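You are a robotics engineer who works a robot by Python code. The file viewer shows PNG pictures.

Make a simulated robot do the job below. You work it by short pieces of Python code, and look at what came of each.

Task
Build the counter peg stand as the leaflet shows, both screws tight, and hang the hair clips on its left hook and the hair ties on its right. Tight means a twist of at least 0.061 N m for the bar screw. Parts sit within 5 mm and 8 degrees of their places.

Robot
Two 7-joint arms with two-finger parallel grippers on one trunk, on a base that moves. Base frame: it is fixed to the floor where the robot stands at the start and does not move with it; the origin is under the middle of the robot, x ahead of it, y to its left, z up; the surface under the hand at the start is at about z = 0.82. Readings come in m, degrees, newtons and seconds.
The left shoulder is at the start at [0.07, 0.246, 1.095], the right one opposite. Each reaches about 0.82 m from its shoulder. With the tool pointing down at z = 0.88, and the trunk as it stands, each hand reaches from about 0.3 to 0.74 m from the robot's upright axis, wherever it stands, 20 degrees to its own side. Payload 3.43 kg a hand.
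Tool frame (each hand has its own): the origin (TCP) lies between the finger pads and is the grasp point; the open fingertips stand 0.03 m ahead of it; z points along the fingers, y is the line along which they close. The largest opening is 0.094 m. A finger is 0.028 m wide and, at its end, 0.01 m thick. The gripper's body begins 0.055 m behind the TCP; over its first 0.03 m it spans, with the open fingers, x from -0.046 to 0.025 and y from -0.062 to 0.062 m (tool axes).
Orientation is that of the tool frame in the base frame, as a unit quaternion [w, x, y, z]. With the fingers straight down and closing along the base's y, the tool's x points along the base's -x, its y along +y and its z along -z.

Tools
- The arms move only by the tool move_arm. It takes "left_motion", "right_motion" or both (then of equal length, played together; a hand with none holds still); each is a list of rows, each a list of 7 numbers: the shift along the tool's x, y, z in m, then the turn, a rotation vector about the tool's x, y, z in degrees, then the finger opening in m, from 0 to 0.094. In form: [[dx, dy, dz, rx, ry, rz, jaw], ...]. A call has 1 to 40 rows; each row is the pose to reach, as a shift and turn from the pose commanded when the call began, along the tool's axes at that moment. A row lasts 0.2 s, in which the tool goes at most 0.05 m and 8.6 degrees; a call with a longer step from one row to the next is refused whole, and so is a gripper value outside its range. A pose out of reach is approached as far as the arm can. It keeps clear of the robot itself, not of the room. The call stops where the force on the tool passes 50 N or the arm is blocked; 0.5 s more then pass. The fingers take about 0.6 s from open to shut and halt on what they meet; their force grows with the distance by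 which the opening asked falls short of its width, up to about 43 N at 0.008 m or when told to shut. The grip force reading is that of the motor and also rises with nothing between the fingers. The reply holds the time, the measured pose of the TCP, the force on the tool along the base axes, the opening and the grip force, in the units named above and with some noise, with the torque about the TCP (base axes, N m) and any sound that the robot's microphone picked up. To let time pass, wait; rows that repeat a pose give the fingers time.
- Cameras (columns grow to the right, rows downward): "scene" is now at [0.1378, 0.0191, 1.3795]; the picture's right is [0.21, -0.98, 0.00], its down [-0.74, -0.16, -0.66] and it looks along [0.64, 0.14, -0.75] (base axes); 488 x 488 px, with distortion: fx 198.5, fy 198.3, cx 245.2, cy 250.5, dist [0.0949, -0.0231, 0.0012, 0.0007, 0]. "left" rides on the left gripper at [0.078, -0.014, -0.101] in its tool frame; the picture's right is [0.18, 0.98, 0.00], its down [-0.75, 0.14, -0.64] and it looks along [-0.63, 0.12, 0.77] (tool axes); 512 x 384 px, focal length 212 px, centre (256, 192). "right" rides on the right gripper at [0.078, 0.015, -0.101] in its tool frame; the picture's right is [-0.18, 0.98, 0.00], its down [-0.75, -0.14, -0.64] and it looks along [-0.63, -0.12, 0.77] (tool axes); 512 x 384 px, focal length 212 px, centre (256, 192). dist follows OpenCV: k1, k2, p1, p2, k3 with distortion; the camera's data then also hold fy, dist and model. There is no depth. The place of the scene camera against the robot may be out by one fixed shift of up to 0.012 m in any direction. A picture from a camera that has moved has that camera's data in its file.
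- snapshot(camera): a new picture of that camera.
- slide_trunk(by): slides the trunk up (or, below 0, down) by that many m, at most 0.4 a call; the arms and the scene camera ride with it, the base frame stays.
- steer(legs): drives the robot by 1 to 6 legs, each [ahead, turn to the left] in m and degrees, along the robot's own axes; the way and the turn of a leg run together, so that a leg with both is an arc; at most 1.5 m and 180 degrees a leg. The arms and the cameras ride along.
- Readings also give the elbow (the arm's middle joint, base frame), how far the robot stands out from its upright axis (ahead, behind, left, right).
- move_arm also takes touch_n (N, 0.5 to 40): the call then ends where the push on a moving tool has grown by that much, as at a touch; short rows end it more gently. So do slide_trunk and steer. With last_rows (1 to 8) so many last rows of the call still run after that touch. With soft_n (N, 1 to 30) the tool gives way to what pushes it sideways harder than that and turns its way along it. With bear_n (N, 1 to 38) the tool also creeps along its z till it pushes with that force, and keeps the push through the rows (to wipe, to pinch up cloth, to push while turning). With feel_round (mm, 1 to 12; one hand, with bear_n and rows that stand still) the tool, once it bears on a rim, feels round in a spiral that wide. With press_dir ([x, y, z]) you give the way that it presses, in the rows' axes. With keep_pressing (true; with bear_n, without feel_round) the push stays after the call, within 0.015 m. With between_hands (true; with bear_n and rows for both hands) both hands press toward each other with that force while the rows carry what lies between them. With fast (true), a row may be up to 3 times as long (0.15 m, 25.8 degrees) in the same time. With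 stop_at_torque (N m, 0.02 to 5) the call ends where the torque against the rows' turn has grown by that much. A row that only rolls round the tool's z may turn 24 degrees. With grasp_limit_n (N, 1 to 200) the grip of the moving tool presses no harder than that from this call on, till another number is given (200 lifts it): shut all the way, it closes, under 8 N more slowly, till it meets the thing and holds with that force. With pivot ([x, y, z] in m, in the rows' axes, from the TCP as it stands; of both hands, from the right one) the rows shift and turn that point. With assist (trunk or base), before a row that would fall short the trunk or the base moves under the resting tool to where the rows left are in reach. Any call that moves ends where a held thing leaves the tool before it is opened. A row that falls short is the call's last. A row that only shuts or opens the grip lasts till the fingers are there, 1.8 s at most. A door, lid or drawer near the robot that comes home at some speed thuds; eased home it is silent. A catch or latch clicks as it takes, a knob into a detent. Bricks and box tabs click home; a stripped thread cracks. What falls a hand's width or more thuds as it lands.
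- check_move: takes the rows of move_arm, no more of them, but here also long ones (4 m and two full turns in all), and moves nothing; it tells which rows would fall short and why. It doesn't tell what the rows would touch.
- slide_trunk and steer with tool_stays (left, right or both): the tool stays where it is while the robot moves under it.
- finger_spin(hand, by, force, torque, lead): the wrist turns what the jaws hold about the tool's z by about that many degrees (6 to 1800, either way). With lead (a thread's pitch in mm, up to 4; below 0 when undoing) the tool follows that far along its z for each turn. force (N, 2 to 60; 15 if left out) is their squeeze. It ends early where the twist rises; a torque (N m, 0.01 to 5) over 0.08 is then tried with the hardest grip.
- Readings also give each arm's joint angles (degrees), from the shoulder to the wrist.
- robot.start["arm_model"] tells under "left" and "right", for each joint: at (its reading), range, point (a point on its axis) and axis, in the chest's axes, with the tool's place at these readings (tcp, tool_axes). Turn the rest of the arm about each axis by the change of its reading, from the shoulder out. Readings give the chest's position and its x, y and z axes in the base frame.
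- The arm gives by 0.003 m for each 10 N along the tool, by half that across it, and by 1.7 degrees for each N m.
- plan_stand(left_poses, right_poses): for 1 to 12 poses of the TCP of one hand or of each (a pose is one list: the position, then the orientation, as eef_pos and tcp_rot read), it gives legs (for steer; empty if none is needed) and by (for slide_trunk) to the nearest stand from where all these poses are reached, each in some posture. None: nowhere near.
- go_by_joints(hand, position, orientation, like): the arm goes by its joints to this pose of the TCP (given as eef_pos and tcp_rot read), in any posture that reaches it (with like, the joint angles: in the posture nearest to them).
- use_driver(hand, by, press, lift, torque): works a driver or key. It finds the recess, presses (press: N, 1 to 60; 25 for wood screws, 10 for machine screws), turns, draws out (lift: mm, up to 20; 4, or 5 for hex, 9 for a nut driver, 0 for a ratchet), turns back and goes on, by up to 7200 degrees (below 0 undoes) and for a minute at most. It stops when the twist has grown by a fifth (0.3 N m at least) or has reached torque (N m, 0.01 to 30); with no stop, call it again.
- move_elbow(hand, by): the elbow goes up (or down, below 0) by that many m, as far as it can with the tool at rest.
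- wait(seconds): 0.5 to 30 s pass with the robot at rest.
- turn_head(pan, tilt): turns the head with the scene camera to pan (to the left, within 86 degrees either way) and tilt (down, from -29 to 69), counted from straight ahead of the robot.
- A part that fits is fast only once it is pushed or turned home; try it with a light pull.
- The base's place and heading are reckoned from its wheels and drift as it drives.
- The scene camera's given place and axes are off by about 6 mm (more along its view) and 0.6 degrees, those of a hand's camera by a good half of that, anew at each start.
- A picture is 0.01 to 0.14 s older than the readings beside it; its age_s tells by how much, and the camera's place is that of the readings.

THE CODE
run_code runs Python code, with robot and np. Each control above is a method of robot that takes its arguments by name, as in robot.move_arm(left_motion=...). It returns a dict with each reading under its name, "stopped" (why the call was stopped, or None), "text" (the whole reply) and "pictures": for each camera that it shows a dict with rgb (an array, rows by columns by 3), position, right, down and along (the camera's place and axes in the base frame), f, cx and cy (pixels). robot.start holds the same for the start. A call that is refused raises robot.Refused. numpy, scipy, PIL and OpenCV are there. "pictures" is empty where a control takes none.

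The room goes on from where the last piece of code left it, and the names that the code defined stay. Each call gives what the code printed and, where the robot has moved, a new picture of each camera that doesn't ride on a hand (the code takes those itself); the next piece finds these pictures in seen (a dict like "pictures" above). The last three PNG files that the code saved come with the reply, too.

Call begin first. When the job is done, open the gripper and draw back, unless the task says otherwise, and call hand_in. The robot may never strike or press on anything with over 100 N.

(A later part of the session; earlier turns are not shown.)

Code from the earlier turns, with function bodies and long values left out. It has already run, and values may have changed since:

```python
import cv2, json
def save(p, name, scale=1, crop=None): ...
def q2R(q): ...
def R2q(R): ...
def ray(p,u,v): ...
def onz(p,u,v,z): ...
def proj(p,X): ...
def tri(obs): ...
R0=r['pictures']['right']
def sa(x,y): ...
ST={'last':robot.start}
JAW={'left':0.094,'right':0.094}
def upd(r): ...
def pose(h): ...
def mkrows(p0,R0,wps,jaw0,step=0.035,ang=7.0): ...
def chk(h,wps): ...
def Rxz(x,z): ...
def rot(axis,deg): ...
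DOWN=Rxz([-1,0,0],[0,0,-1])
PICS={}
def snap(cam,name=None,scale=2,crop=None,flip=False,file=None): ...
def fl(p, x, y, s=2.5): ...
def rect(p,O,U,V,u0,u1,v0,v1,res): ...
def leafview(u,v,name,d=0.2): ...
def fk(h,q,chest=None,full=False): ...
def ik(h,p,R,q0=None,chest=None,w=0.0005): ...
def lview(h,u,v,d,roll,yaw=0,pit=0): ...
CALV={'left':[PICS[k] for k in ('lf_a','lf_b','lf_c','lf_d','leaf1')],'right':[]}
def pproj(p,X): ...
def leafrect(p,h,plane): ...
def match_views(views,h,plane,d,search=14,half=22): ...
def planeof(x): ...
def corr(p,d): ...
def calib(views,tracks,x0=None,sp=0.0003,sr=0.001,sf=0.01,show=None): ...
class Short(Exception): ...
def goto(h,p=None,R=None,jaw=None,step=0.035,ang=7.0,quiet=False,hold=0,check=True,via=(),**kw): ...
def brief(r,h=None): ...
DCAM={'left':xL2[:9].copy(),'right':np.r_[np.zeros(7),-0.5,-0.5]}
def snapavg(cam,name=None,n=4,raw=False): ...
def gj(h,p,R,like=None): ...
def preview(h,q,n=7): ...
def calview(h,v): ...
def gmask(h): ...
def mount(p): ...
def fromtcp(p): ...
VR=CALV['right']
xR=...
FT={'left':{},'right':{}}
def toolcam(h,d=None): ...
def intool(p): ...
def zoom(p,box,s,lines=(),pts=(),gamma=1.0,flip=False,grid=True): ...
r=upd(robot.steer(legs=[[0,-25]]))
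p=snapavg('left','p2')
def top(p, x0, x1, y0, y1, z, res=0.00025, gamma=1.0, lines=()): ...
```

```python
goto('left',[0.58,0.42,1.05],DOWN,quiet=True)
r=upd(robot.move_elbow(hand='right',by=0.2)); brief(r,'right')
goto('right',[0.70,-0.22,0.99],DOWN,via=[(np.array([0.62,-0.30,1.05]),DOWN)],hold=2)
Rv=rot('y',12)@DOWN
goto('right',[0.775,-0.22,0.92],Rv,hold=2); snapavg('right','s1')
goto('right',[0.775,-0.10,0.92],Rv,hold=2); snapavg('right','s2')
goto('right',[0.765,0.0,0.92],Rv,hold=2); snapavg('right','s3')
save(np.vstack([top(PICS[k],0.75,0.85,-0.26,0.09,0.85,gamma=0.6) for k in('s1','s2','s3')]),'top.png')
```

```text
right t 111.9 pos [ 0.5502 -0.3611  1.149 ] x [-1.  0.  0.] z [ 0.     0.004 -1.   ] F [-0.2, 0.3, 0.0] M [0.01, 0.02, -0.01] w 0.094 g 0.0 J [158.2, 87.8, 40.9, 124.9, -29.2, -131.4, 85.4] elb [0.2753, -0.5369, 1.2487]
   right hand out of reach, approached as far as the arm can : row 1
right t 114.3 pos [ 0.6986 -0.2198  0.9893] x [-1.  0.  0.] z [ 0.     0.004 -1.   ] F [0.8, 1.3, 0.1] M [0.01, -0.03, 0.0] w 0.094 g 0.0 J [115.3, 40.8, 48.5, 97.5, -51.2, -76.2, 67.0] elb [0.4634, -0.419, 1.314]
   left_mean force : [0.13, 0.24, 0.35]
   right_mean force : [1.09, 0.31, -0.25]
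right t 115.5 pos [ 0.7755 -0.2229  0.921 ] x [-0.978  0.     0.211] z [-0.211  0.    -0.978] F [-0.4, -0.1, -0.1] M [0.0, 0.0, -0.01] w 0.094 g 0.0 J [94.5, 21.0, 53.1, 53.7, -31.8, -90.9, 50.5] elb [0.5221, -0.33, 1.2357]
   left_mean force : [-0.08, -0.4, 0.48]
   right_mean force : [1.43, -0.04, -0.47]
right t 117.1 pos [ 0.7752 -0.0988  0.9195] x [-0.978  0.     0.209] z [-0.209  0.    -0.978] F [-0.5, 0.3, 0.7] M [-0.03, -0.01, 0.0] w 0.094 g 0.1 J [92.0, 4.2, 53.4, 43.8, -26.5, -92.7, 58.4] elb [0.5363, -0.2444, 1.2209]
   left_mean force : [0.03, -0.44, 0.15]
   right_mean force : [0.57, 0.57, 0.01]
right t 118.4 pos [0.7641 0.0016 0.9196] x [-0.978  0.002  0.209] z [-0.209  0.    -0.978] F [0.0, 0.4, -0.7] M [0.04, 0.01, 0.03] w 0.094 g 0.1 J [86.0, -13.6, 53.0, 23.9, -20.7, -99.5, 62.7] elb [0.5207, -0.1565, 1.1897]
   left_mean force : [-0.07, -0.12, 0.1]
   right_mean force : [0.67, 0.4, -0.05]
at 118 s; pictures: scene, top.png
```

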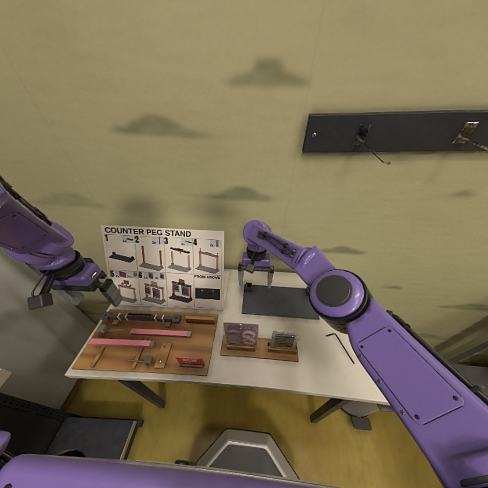

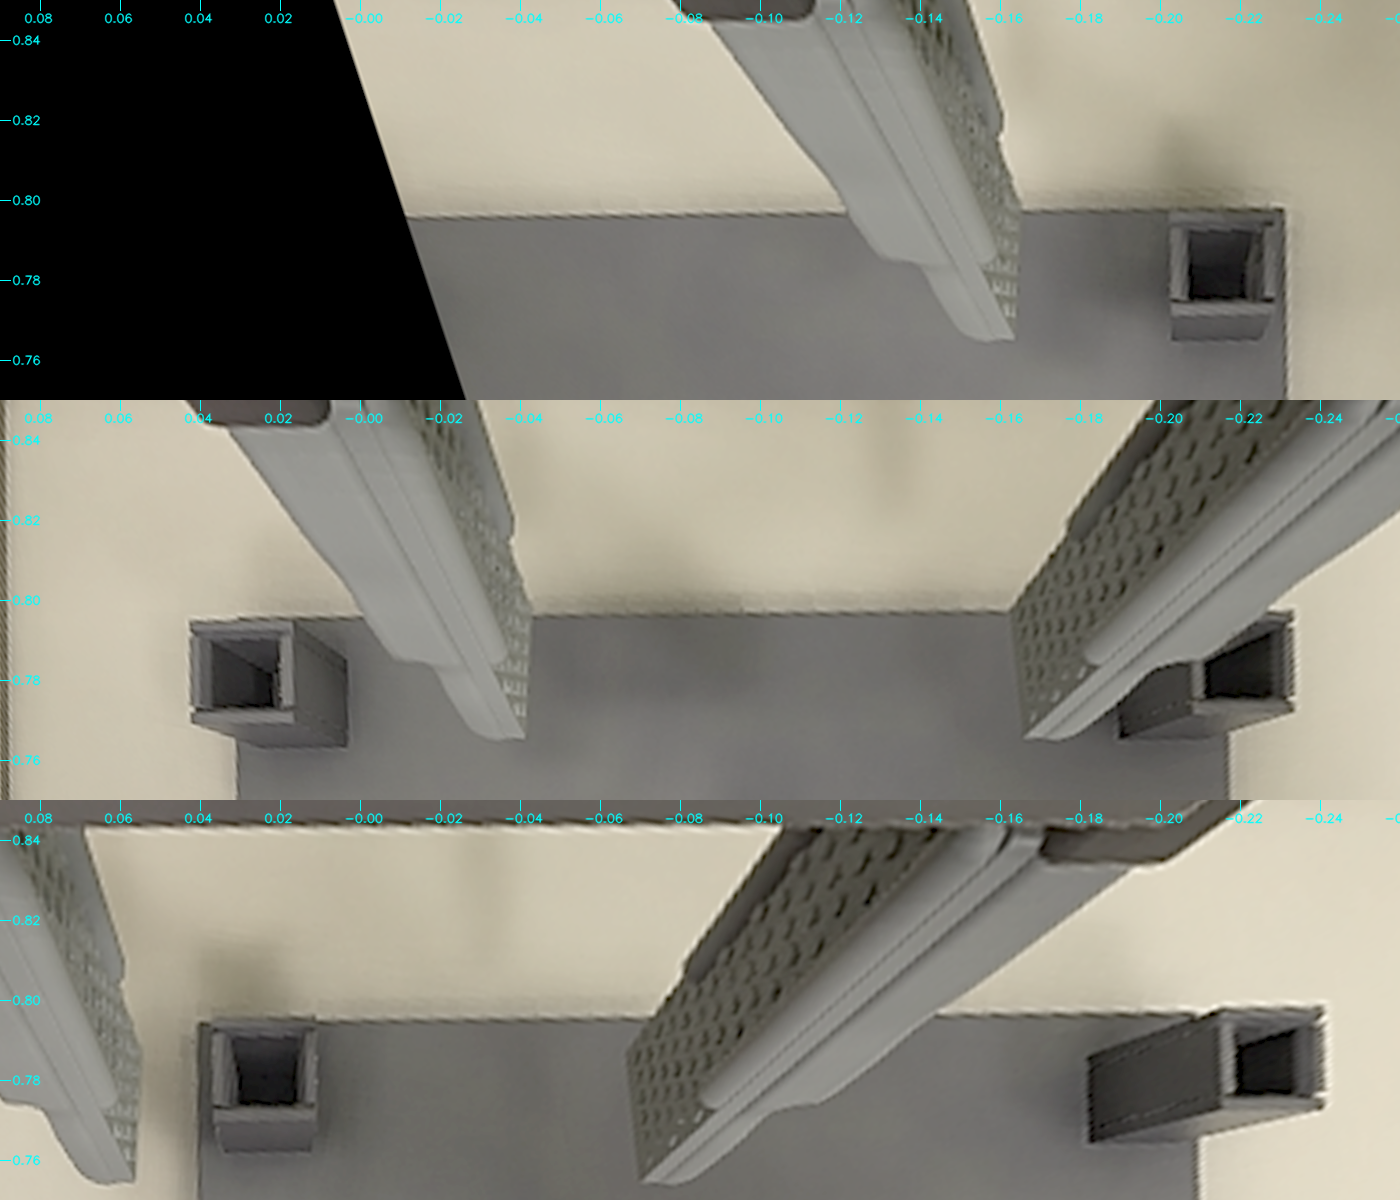

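```python
goto('right',[0.62,-0.25,1.10],DOWN,via=[(np.array([0.72,-0.05,1.02]),DOWN)])
Rh=rot('y',-70)@DOWN
for pp in ([0.62,-0.33,1.30],[0.62,-0.10,1.30]):
    q,e=ik('right',np.array(pp),Rh); print(q.round(),e)
chk('right',[([0.62,-0.33,1.30],Rh),([0.62,-0.10,1.30],Rh)]);
```

```text
right t 122.1 pos [ 0.6217 -0.2523  1.0997] x [-1.    -0.002 -0.004] z [ 0.004 -0.006 -1.   ] F [-0.2, 0.7, 0.7] M [0.01, 0.0, -0.03] w 0.094 g 0.0 J [140.4, 55.1, 42.6, 116.8, -40.6, -91.2, 74.1] elb [0.3781, -0.4729, 1.3564]
[167. 102.  50. 141. -90. -85.  68.] 1.2412288241538882
[153.  42.  65. 139. -90. -90. 128.] 0.00010484646317746052
right hand would fall short: row 5, 6, 7 (row 5: joint 4 at its end (1 is at the shoulder); short by 0.078 m and 0.0 degrees; another posture of the arm reaches the last pose; with assist the robot looks for a place from which the rows are in reach)
at 122 s; pictures: scene
```

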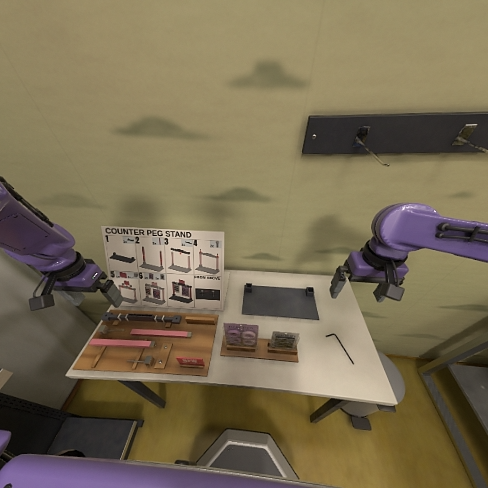

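```python
goto('right',[0.62,-0.215,1.087],DOWN,quiet=True)
goto('left',[0.60,0.30,1.087],DOWN,quiet=True)
H0=snapavg('scene','h0')
r=upd(robot.slide_trunk(by=-0.17,tool_stays='both')); brief(r); print(r['chest position'])
r=upd(robot.turn_head(pan=-10,tilt=10))
H1=snapavg('scene','h1'); print(H1['position'])
def armlines(h,st=None):
    st=st or ST['last']
    P,R,pts=fk(h,st[h+'_joint angles'],(np.array(st['chest position']),np.array(st['chest axes']).T),True); return pts+[P]
a=armlines('right'); b=armlines('left'); print(a)
save(zoom(H1,(0,120,488,420),3,[a,b],[[0.7436,-0.2316,1.3542]]+[a[5]+[0,0,d] for d in (0.04,0.05,0.06,0.07,0.08)]+[b[5]+[0,0,d] for d in (0.04,0.05,0.06,0.07,0.08)]),'w.png')
```

```text
left t 127.2 pos [0.5998 0.3002 1.0878] x [-1.  0.  0.] z [ 0.  0. -1.] F [-0.4, -0.6, 0.5] M [0.02, -0.01, 0.01] w 0.094 g 0.0 J [169.6, -16.0, -17.7, 117.5, 40.5, -69.1, -7.7] elb [0.3263, 0.1758, 1.427]
right t 127.2 pos [ 0.619  -0.2138  1.088 ] x [-1.    -0.004 -0.002] z [ 0.002  0.002 -1.   ] F [-0.6, 0.4, 0.4] M [-0.02, -0.02, 0.0] w 0.094 g 0.1 J [145.0, 48.0, 47.4, 113.3, -28.6, -96.5, 77.9] elb [0.3813, -0.4467, 1.3175]
   left hand out of reach, approached as far as the arm can : row 1
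[0.1768, 0.0003, 1.1559]
[ 0.3354 -0.0196  1.5115]
[array([ 0.2459, -0.1771,  1.1561]), array([ 0.2457, -0.2463,  1.1561]), array([ 0.2789, -0.3109,  1.2037]), array([ 0.3821, -0.4474,  1.3163]), array([ 0.4721, -0.3824,  1.3143]), array([ 0.6197, -0.2134,  1.277 ]), array([ 0.6198, -0.2133,  1.222 ]), array([ 0.62  , -0.2131,  1.087 ])]
code29:20: RuntimeWarning: invalid value encountered in cast
  cv2.polylines(im,[(uv*16).round().astype(np.int32)],False,col,1,cv2.LINE_AA,4)
at 129 s; pictures: scene, w.png
```

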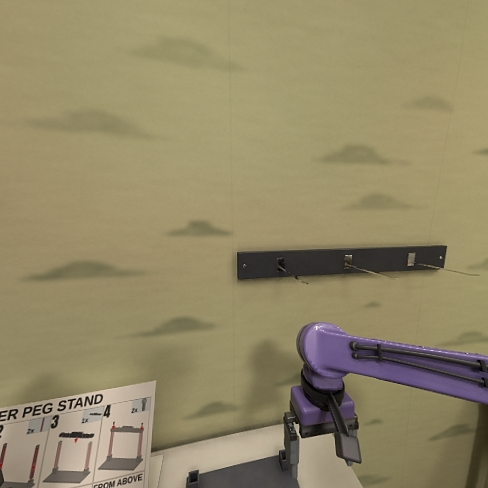

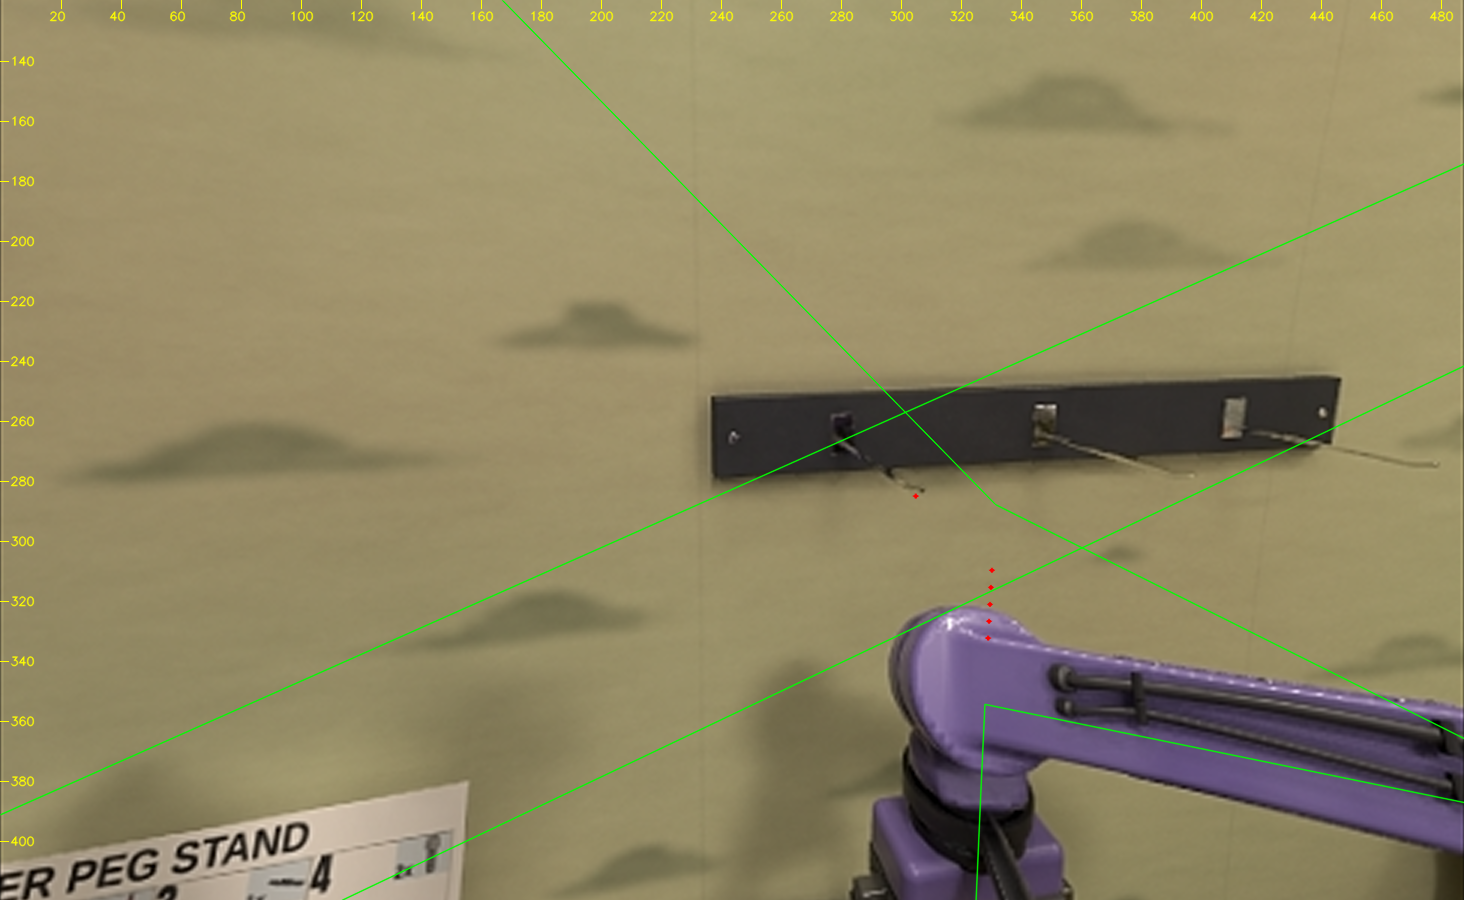

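```python
r=upd(robot.slide_trunk(by=0.065)); r=upd(robot.turn_head(pan=15,tilt=55))
goto('right',[0.62,-0.40,1.12],DOWN,quiet=True)
def postgrasp(C,yawdeg,zcorner,th=45):
    b=rot('z',yawdeg)@np.array([0,1.,0]); s_,c_=np.sin(np.radians(th)),np.cos(np.radians(th)); Z=np.array([0,0,1.])
    R=Rxz(c_*b+s_*Z,s_*b-c_*Z)
    P=np.array([C[0],C[1],zcorner+0.03*c_+0.014*s_])-b*(0.03*s_-0.014*c_)
    return P,R
Pg,Rg=postgrasp([0.5404,0.408],0.62,0.8300)
print(Pg,Rg); print(ik('left',Pg,Rg))
goto('left',Pg+[0,0,0.08],Rg,jaw=0.03,via=[(np.array([0.56,0.40,1.05]),rot('z',-45)@DOWN)],hold=1)
p=snapavg('left','g1')
def box(C,R,half):
    C=np.array(C,float); s=[(-1,-1),(1,-1),(1,1),(-1,1),(-1,-1)]
    L=[[C+R@(np.array([a,b,k])*half) for a,b in s] for k in(-1,1)]
    L+=[[C+R@(np.array([a,b,k])*half) for k in(-1,1)] for a,b in s[:4]]
    return L
post1=box([0.5404,0.408,0.843],rot('z',0.62),np.array([0.008,0.1,0.008]))
save(zoom(p,(100,0,400,250),4,post1),'g.png')
```

```text
[0.5405 0.3967 0.8611] [[-0.0077  0.9999 -0.0077]
 [ 0.7071  0.0108  0.7071]
 [ 0.7071  0.     -0.7071]]
(array([114.9978, -20.    , -12.7432, 118.6093, -67.4734, -28.7219,   4.6844]), np.float64(0.00033851772779077587))
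Traceback (most recent call last):
  File "code34", line 11, in <module>
    goto('left',Pg+[0,0,0.08],Rg,jaw=0.03,via=[(np.array([0.56,0.40,1.05]),rot('z',-45)@DOWN)],hold=1)
    ~~~~^^^^^^^^^^^^^^^^^^^^^^^^^^^^^^^^^^^^^^^^^^^^^^^^^^^^^^^^^^^^^^^^^^^^^^^^^^^^^^^^^^^^^^^^^^^^^^
  File "code17", line 13, in goto
    if 'every row is in reach' not in c['text']: raise Short(c['text'])
                                                 ^^^^^^^^^^^^^^^^^^^^^^
Short: left hand would fall short: row 13 (row 13: the arm would meet the robot's body; short by 0.009 m and 5.0 degrees; another posture of the arm reaches the last pose; with assist the robot looks for a place from which the rows are in reach)
at 133 s; pictures: scene
```

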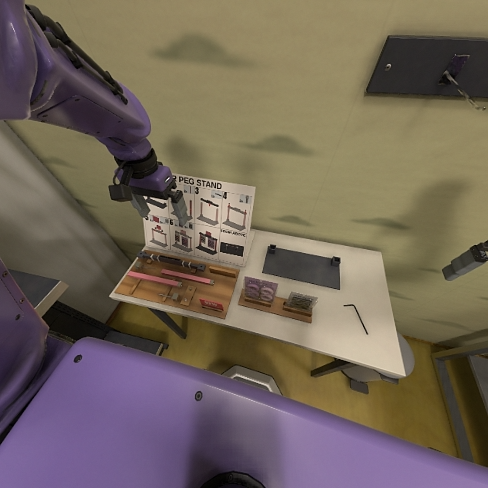

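```python
goto('left',[0.58,0.58,1.25],DOWN,jaw=0.094,quiet=True)
goto('right',[0.60,-0.22,1.13],DOWN,quiet=True)
r=upd(robot.steer(legs=[[0,25]])); print(r['robot x, y, heading'],r['stopped'],r['chest position']); brief(r)
r=upd(robot.turn_head(pan=-5,tilt=55))
print(ik('right',Pg,Rg))
Pg2,Rg2=postgrasp([0.580,0.3045],0.44,0.829); print(ik('right',Pg2,Rg2))
chk('right',[([0.58,0.2,1.08],rot('z',-45)@DOWN),(Pg+[0,0,0.08],Rg),(Pg,Rg)]);
K=PICS['k1']; B=PICS['sc_hi1']
print('ties top',tri([sa(570,438),(R0,648/2,338/2)]),tri([sa(700,450),(R0,492/2,360/2)]),'clips top',tri([sa(752,485),(R0,437/2,348/2)]))
```

```text
[0.1763, -0.002, 24.8] None [0.1768, -0.0003, 1.2184]
left t 139.9 pos [0.2976 0.6942 1.2509] x [-0.905 -0.425  0.   ] z [ 0.    -0.002 -1.   ] F [0.0, -0.1, -0.6] M [0.02, 0.03, 0.0] w 0.094 g 0.0 J [157.6, 9.6, -50.8, 78.8, 40.6, -95.7, -23.5] elb [0.2192, 0.3695, 1.4718]
right t 139.9 pos [ 0.6541 -0.0174  1.1299] x [-0.904 -0.427  0.004] z [-0.004 -0.001 -1.   ] F [0.0, 0.9, -0.9] M [0.0, -0.02, -0.03] w 0.094 g 0.0 J [145.8, 51.0, 45.1, 118.4, -31.7, -94.5, 78.9] elb [0.5517, -0.3322, 1.3696]
(array([ 96.8403, -18.7722,  37.2989,  70.1626,  10.285 ,   4.4676, 114.8936]), np.float64(0.0001482106951391723))
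(array([ 97.6834,   4.282 ,  42.0407,  90.9887,   0.0777,  10.9059, 104.2553]), np.float64(0.00013113409245657135))
every row is in reach
ties top (array([0.5668, 0.0845, 0.9711]), [0.0066, 0.0066]) (array([ 0.5224, -0.004 ,  1.0246]), [0.0024, 0.0024]) clips top (array([ 0.5388, -0.0426,  0.9831]), [0.001, 0.001])
at 141 s; pictures: scene
```

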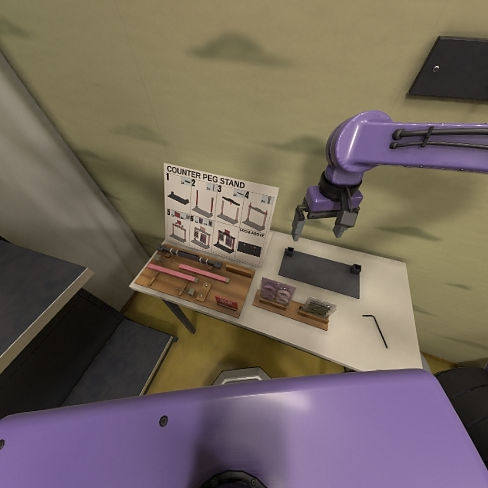

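```python
Rp=rot('y',-15)@DOWN
goto('right',[0.55,-0.05,1.06],rot('z',10)@Rp,hold=1); snapavg('right','pk1')
goto('right',[0.53,0.10,1.05],rot('z',-10)@Rp,hold=1); snapavg('right','pk2')
save(np.vstack([zoom(PICS[k],(0,0,512,230),3) for k in('pk1','pk2')]),'g.png')
```

```text
Traceback (most recent call last):
  File "code36", line 3, in <module>
    goto('right',[0.55,-0.05,1.06],rot('z',10)@Rp,hold=1); snapavg('right','pk1')
    ~~~~^^^^^^^^^^^^^^^^^^^^^^^^^^^^^^^^^^^^^^^^^^^^^^^^^
  File "code17", line 13, in goto
    if 'every row is in reach' not in c['text']: raise Short(c['text'])
                                                 ^^^^^^^^^^^^^^^^^^^^^^
Short: right hand would fall short: row 3, 4, 5 (row 3: joint 4 at its end (1 is at the shoulder); short by 0.004 m and 1.0 degrees; the last pose is in reach with the trunk moved by -0.15 m; with assist the robot looks for a place from which the rows are in reach)
at 141 s; pictures: scene
```

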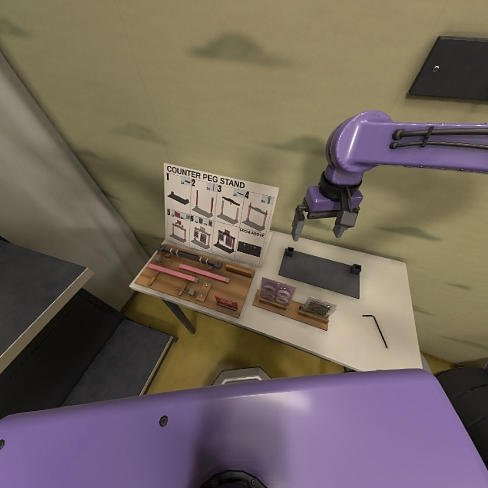

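```python
goto('right',[0.575,0.0,1.06],rot('y',5)@DOWN,hold=1); snapavg('right','pk1')
goto('right',[0.56,0.14,1.06],rot('z',-20)@DOWN,hold=1); snapavg('right','pk2')
save(np.vstack([zoom(PICS[k],(0,0,512,230),3) for k in('pk1','pk2')]),'g.png')
```

```text
right t 142.5 pos [ 0.576  -0.0003  1.0588] x [-0.996  0.     0.088] z [-0.088  0.    -0.996] F [-0.5, -0.1, -0.8] M [0.03, -0.03, 0.0] w 0.094 g 0.1 J [144.8, 45.0, 39.6, 130.6, -37.4, -76.2, 106.8] elb [0.5541, -0.3073, 1.3849]
right t 144.2 pos [0.5595 0.1403 1.0605] x [-0.939  0.343  0.002] z [-0.002  0.    -1.   ] F [0.3, -0.1, 0.4] M [0.03, 0.01, 0.01] w 0.094 g 0.0 J [137.6, 14.5, 49.9, 112.3, -30.6, -67.0, 131.4] elb [0.5544, -0.1524, 1.4168]
at 144 s; pictures: scene, g.png
```

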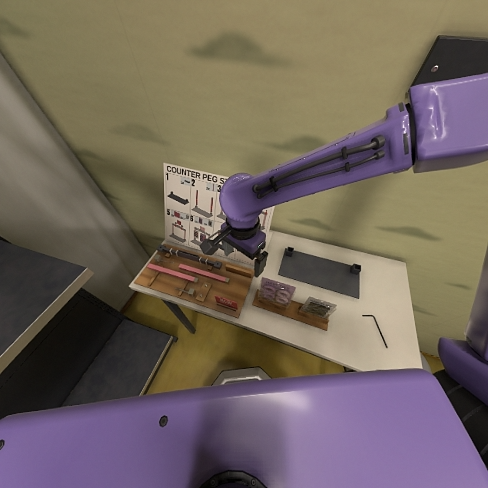

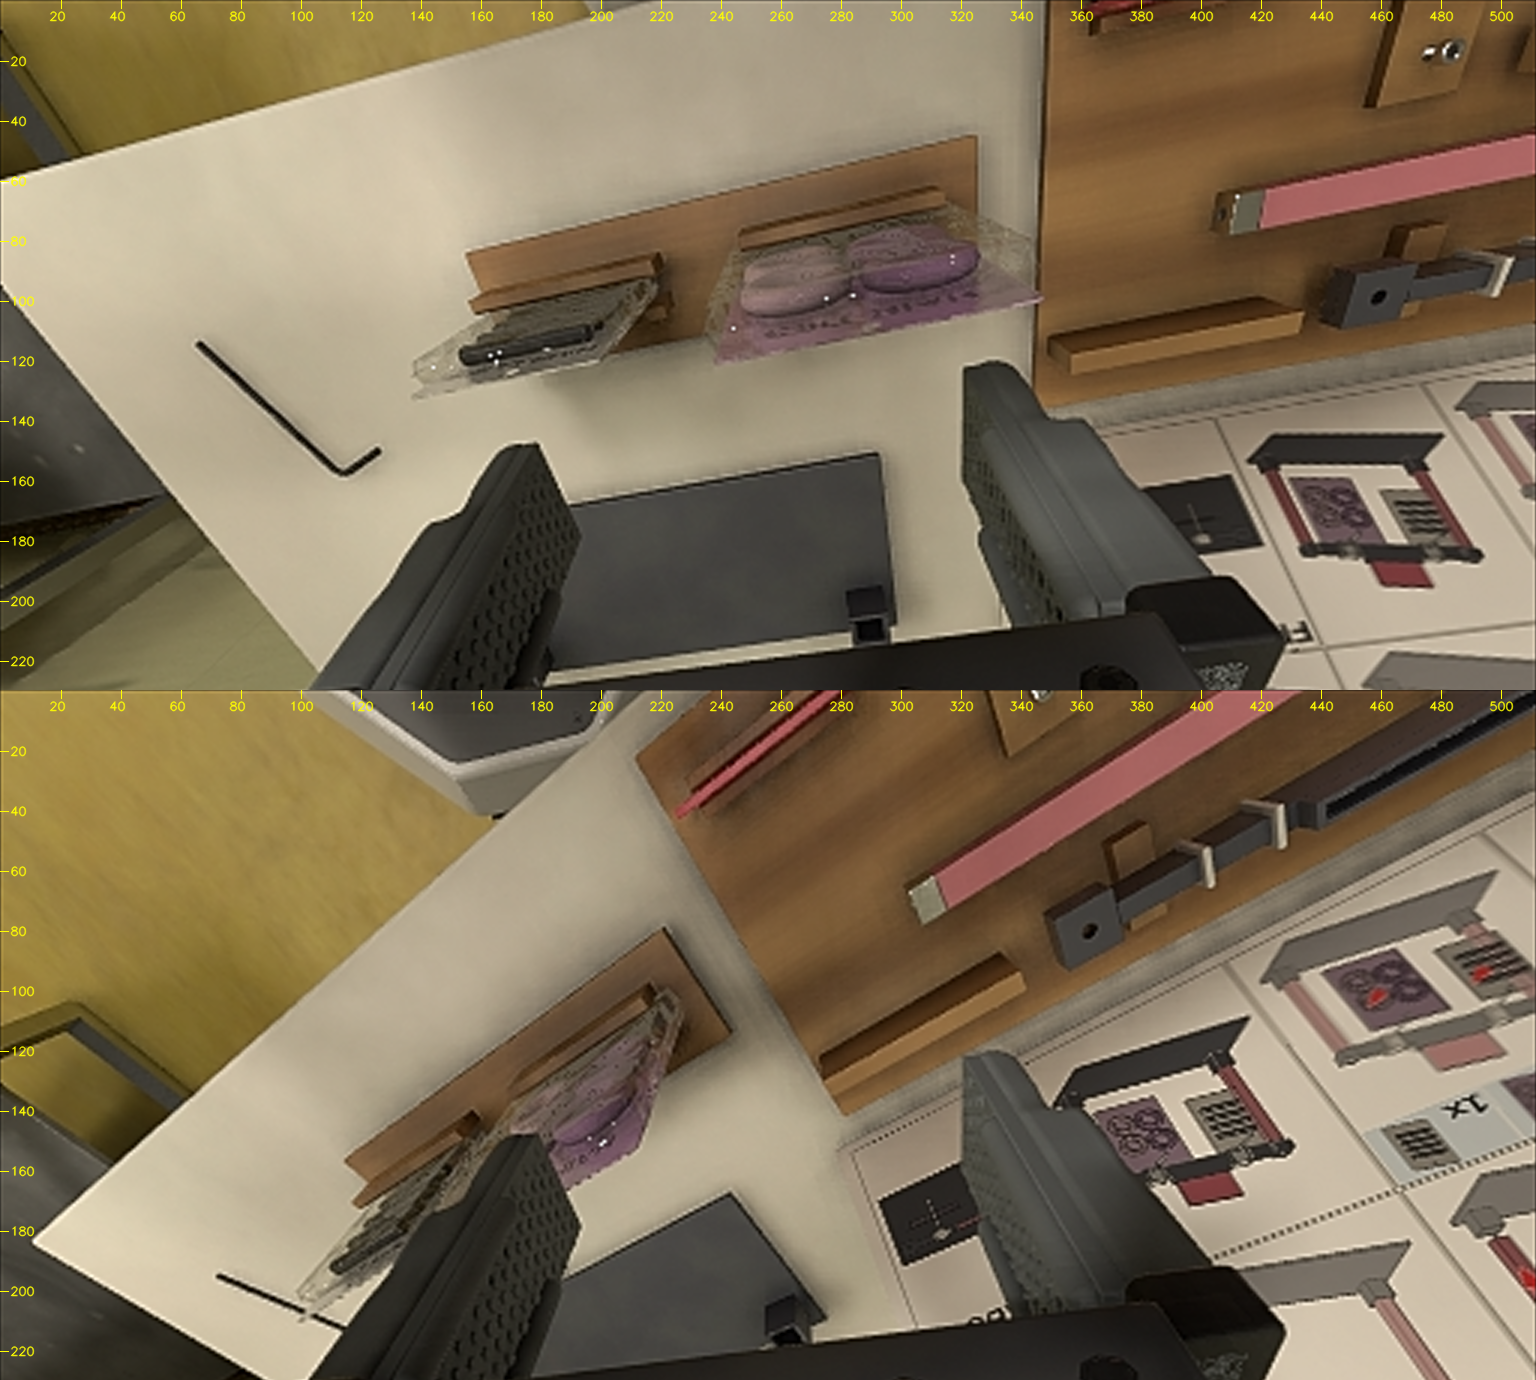

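```python
def zp(p,X,Y,s,x0=0,y0=0): return (p,(X+0.5)/s-0.5+x0,(Y+0.5)/s-0.5+y0)
a,b=PICS['pk1'],PICS['pk2']
for n,u,v in [('ties top L',(1043,298),(637,1152)),('clips top R',(412,398),(300,1322)),('bar hole R',(1378,297),(1090,931)),('rack FL',(977,136),(665,927)),('base FL',(877,453),(730,1193))]:
    print(n,tri([zp(a,*u,3),zp(b,v[0],v[1]-690,3)]))
chk('right',[([0.55,0.3,1.03],rot('z',-60)@DOWN),(Pg+[0,0,0.07],Rg),(Pg,Rg)]);
```

```text
ties top L (array([0.5669, 0.0849, 0.9706]), [0.0011, 0.0011])
clips top R (array([ 0.5679, -0.1295,  0.944 ]), [0.0008, 0.0008])
bar hole R (array([0.6208, 0.265 , 0.8629]), [0.0004, 0.0004])
rack FL (array([0.5309, 0.1009, 0.8262]), [0.0002, 0.0002])
base FL (array([0.6746, 0.0449, 0.8247]), [0.0005, 0.0005])
every row is in reach
at 144 s; pictures: scene
```

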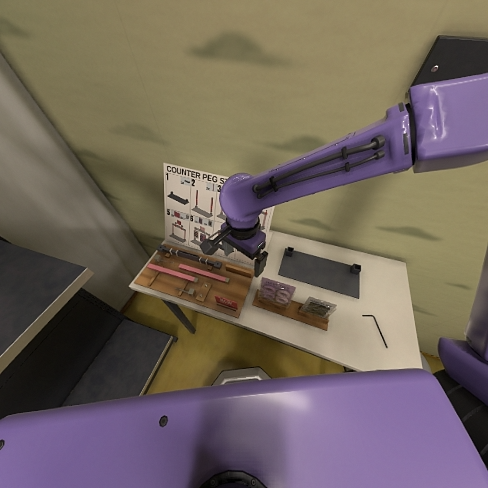

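```python
goto('right',Pg+[0,0,0.05],Rg,jaw=0.03,via=[(np.array([0.55,0.3,1.03]),rot('z',-60)@DOWN)],hold=2)
p=snapavg('right','g1')
def box(C,R,half):
    C=np.array(C,float); s=[(-1,-1),(1,-1),(1,1),(-1,1),(-1,-1)]
    L=[[C+R@(np.array([a,b,k])*half) for a,b in s] for k in(-1,1)]
    L+=[[C+R@(np.array([a,b,k])*half) for k in(-1,1)] for a,b in s[:4]]
    return L
post1=box([0.5404,0.408,0.843],rot('z',0.62),np.array([0.008,0.1,0.008]))
save(zoom(p,(130,0,380,250),5,post1),'g.png')
```

```text
right t 147.7 pos [0.5418 0.397  0.911 ] x [-0.009  0.707  0.707] z [-0.005  0.707 -0.707] F [0.1, -0.7, 0.5] M [-0.03, 0.01, 0.01] w 0.0295 g 0.1 J [108.4, -20.1, 36.2, 77.1, -26.3, 3.7, 160.5] elb [0.5303, 0.0229, 1.2801]
   left_mean force : [-0.04, 0.18, -0.19]
   right_mean force : [0.26, 0.77, -0.07]
at 148 s; pictures: scene, g.png
```

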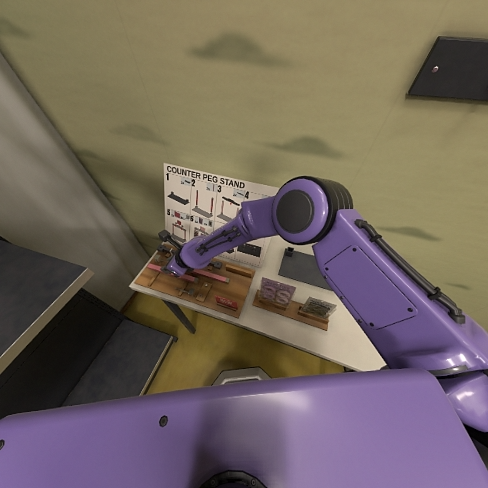

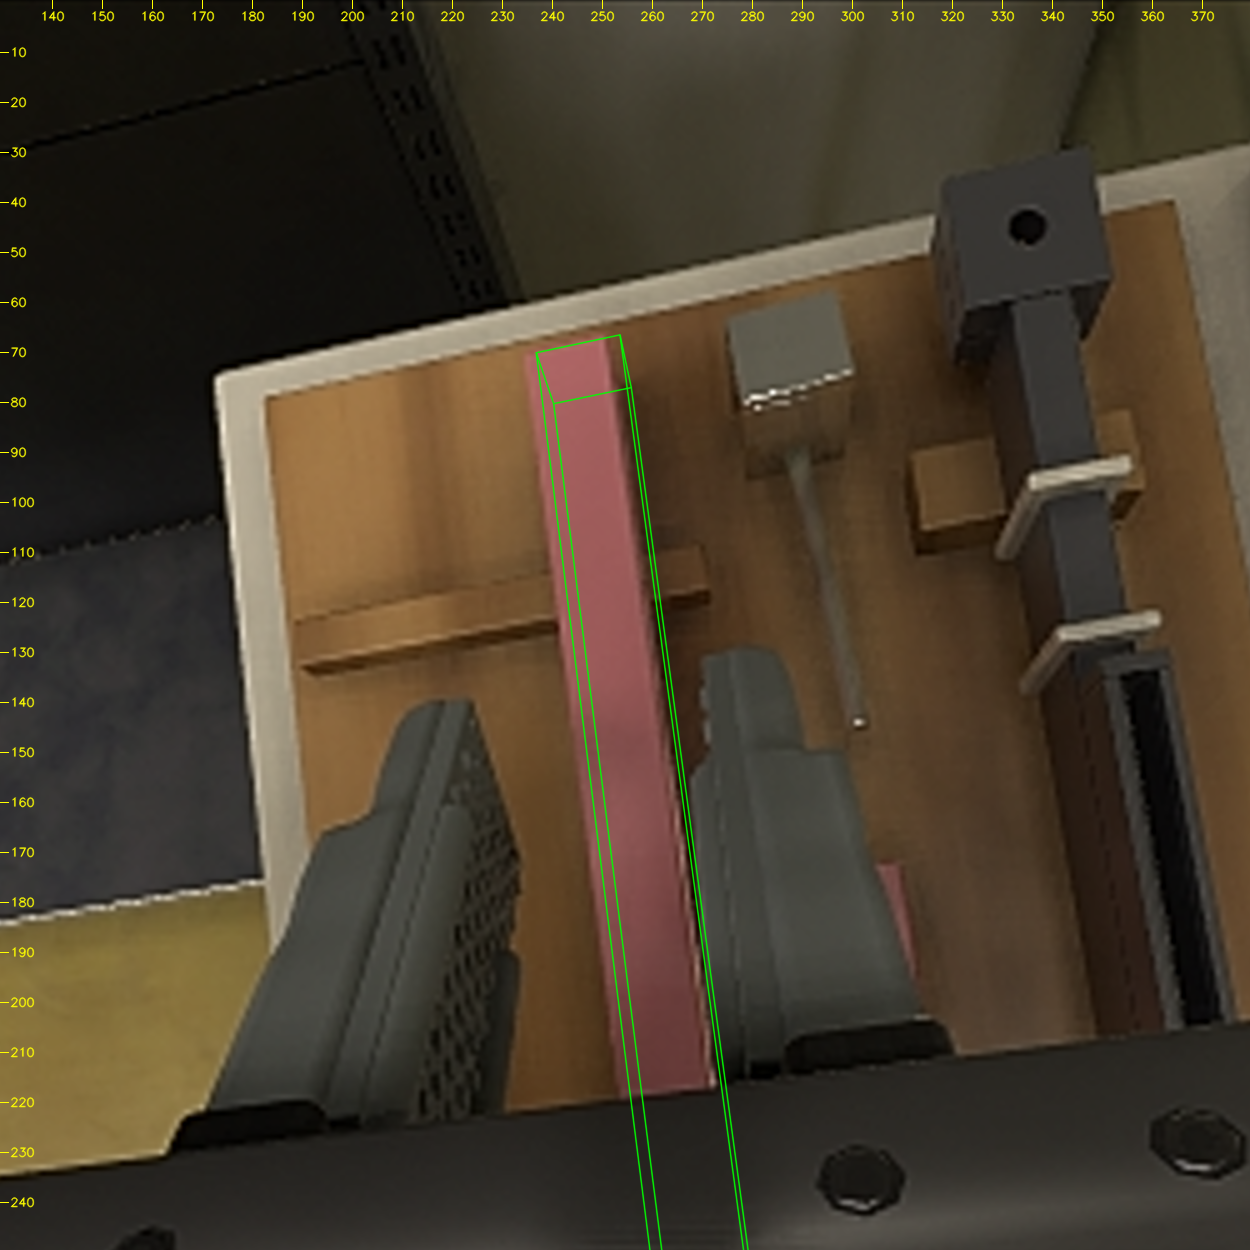

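```python
Pg,Rg=postgrasp([0.5382,0.408],0.62,0.8300)
goto('right',Pg+[0,0,0.03],Rg,quiet=True)
r=goto('right',Pg,Rg,step=0.01,touch_n=4,hold=1)
p=snapavg('right','g2')
post1=box([0.5382,0.408,0.843],rot('z',0.62),np.array([0.008,0.1,0.008]))
save(zoom(p,(130,0,380,250),4,post1),'g.png')
```

```text
right t 150.3 pos [0.5384 0.3954 0.8613] x [-0.009  0.707  0.707] z [-0.005  0.707 -0.707] F [-0.4, 0.4, -0.1] M [-0.01, -0.02, -0.02] w 0.0295 g 0.0 J [98.6, -20.8, 34.8, 70.8, -14.8, 5.2, 143.0] elb [0.5329, 0.0255, 1.2345]
at 150 s; pictures: scene, g.png
```

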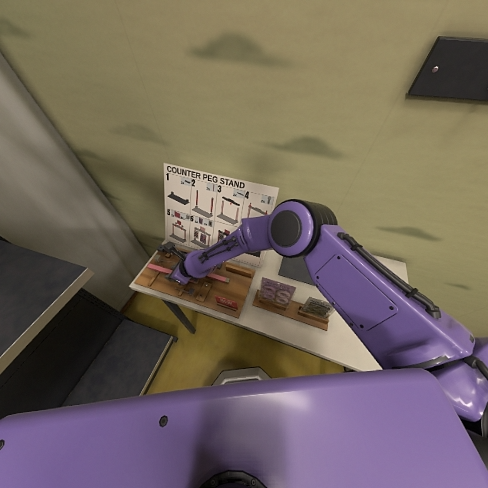

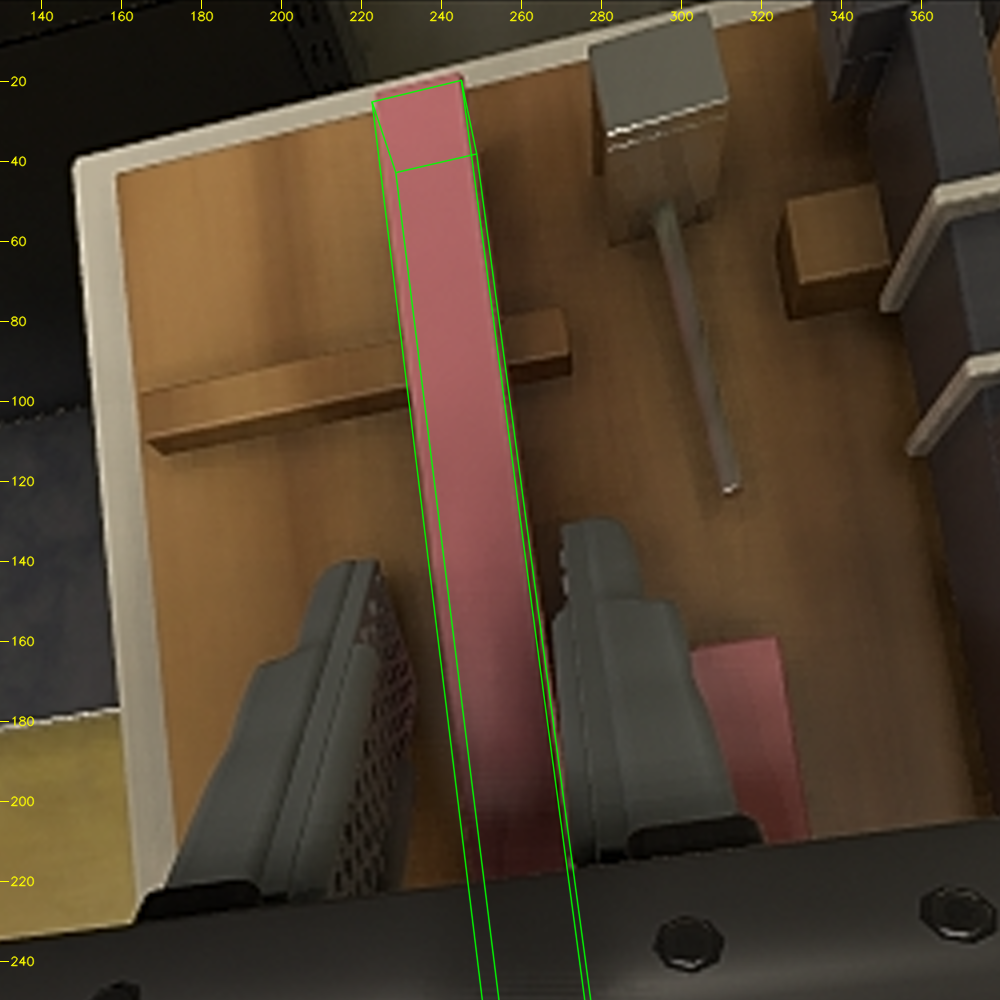

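```python
def grip(h,w,n=1,**kw):
    JAW[h]=w
    r=upd(robot.move_arm(**{h+'_motion':[[0,0,0,0,0,0,float(w)]]*n},**kw)); brief(r,h); return r
def rel(h,d=(0,0,0),Rw=None,step=0.035,ang=7,hold=0,quiet=False,**kw):
    # shift in base axes, from the commanded pose
    p0,R0=pose(h)
    return goto(h,p0+np.array(d,float),R0 if Rw is None else Rw@R0,step=step,ang=ang,hold=hold,quiet=quiet,**kw)
grip('right',0.0,2)
g3=snapavg('right','g3'); PgM,RgM=pose('right')
rel('right',[0,0,0.02],step=0.01,quiet=True)
rel('right',[0,-0.03,0.11],hold=3)
g4=snapavg('right','g4')
def totool(L,P,R): return [[R.T@(np.array(x)-P) for x in l] for l in L]
post1t=totool(box([0.5384,0.4095,0.843],rot('z',0.62),np.array([0.008,0.1,0.008])),PgM,RgM)
save(np.hstack([zoom(intool(g),(190,0,310,230),5,post1t) for g in(g3,g4)]),'g.png')
```

```text
right t 151.1 pos [0.5385 0.3956 0.8612] x [-0.007  0.707  0.707] z [-0.005  0.707 -0.707] F [-0.1, -0.6, 0.9] M [0.02, -0.01, -0.02] w 0.0192 g 42.7 J [98.5, -20.8, 34.8, 70.7, -14.7, 5.1, 143.1] elb [0.5329, 0.0255, 1.2345]
   left_mean force : [-0.06, -0.02, 0.03]
   right_mean force : [-0.08, -0.15, 0.29]
right t 153.8 pos [0.5371 0.3681 0.9914] x [-0.009  0.707  0.707] z [-0.005  0.707 -0.707] F [0.5, 0.5, -1.9] M [-0.06, 0.02, 0.01] w 0.0149 g 43.3 J [123.5, -13.1, 41.2, 91.9, -6.1, 2.4, 144.6] elb [0.5282, -0.0142, 1.3542]
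   left_mean force : [-0.14, 0.32, -0.09]
   right_mean force : [-0.27, -0.53, -0.67]
at 154 s; pictures: scene, g.png
```

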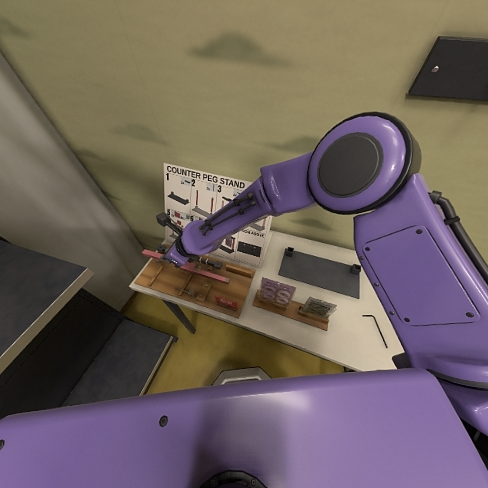

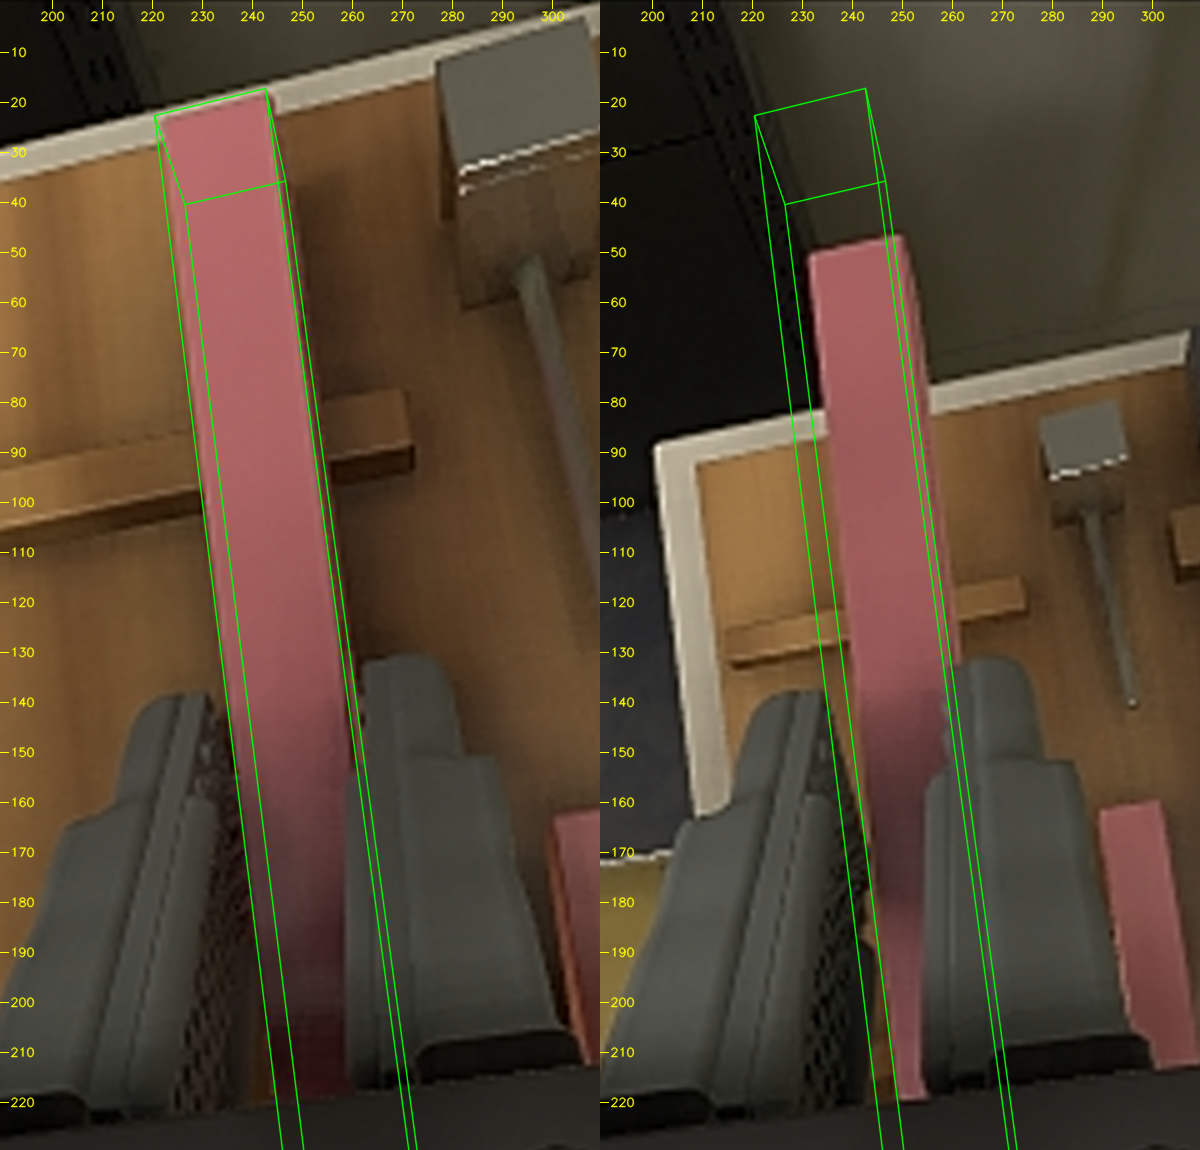

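```python
sc=snapavg('scene','sc')
P,R=pose('right')
def toworld(L,P,R): return [[P+R@np.array(x) for x in l] for l in L]
g5=snapavg('right','g5')
save(zoom(sc,(120,200,260,310),8,toworld(post1t,P,R)),'a.png')
save(np.hstack([zoom(g,(190,110,310,230),6,gamma=0.7) for g in(g3,g5)]),'g.png')
lp=snapavg('left'); save(lp['rgb'],'l.png',2)
```

```text
at 154 s; pictures: a.png, g.png, l.png
```

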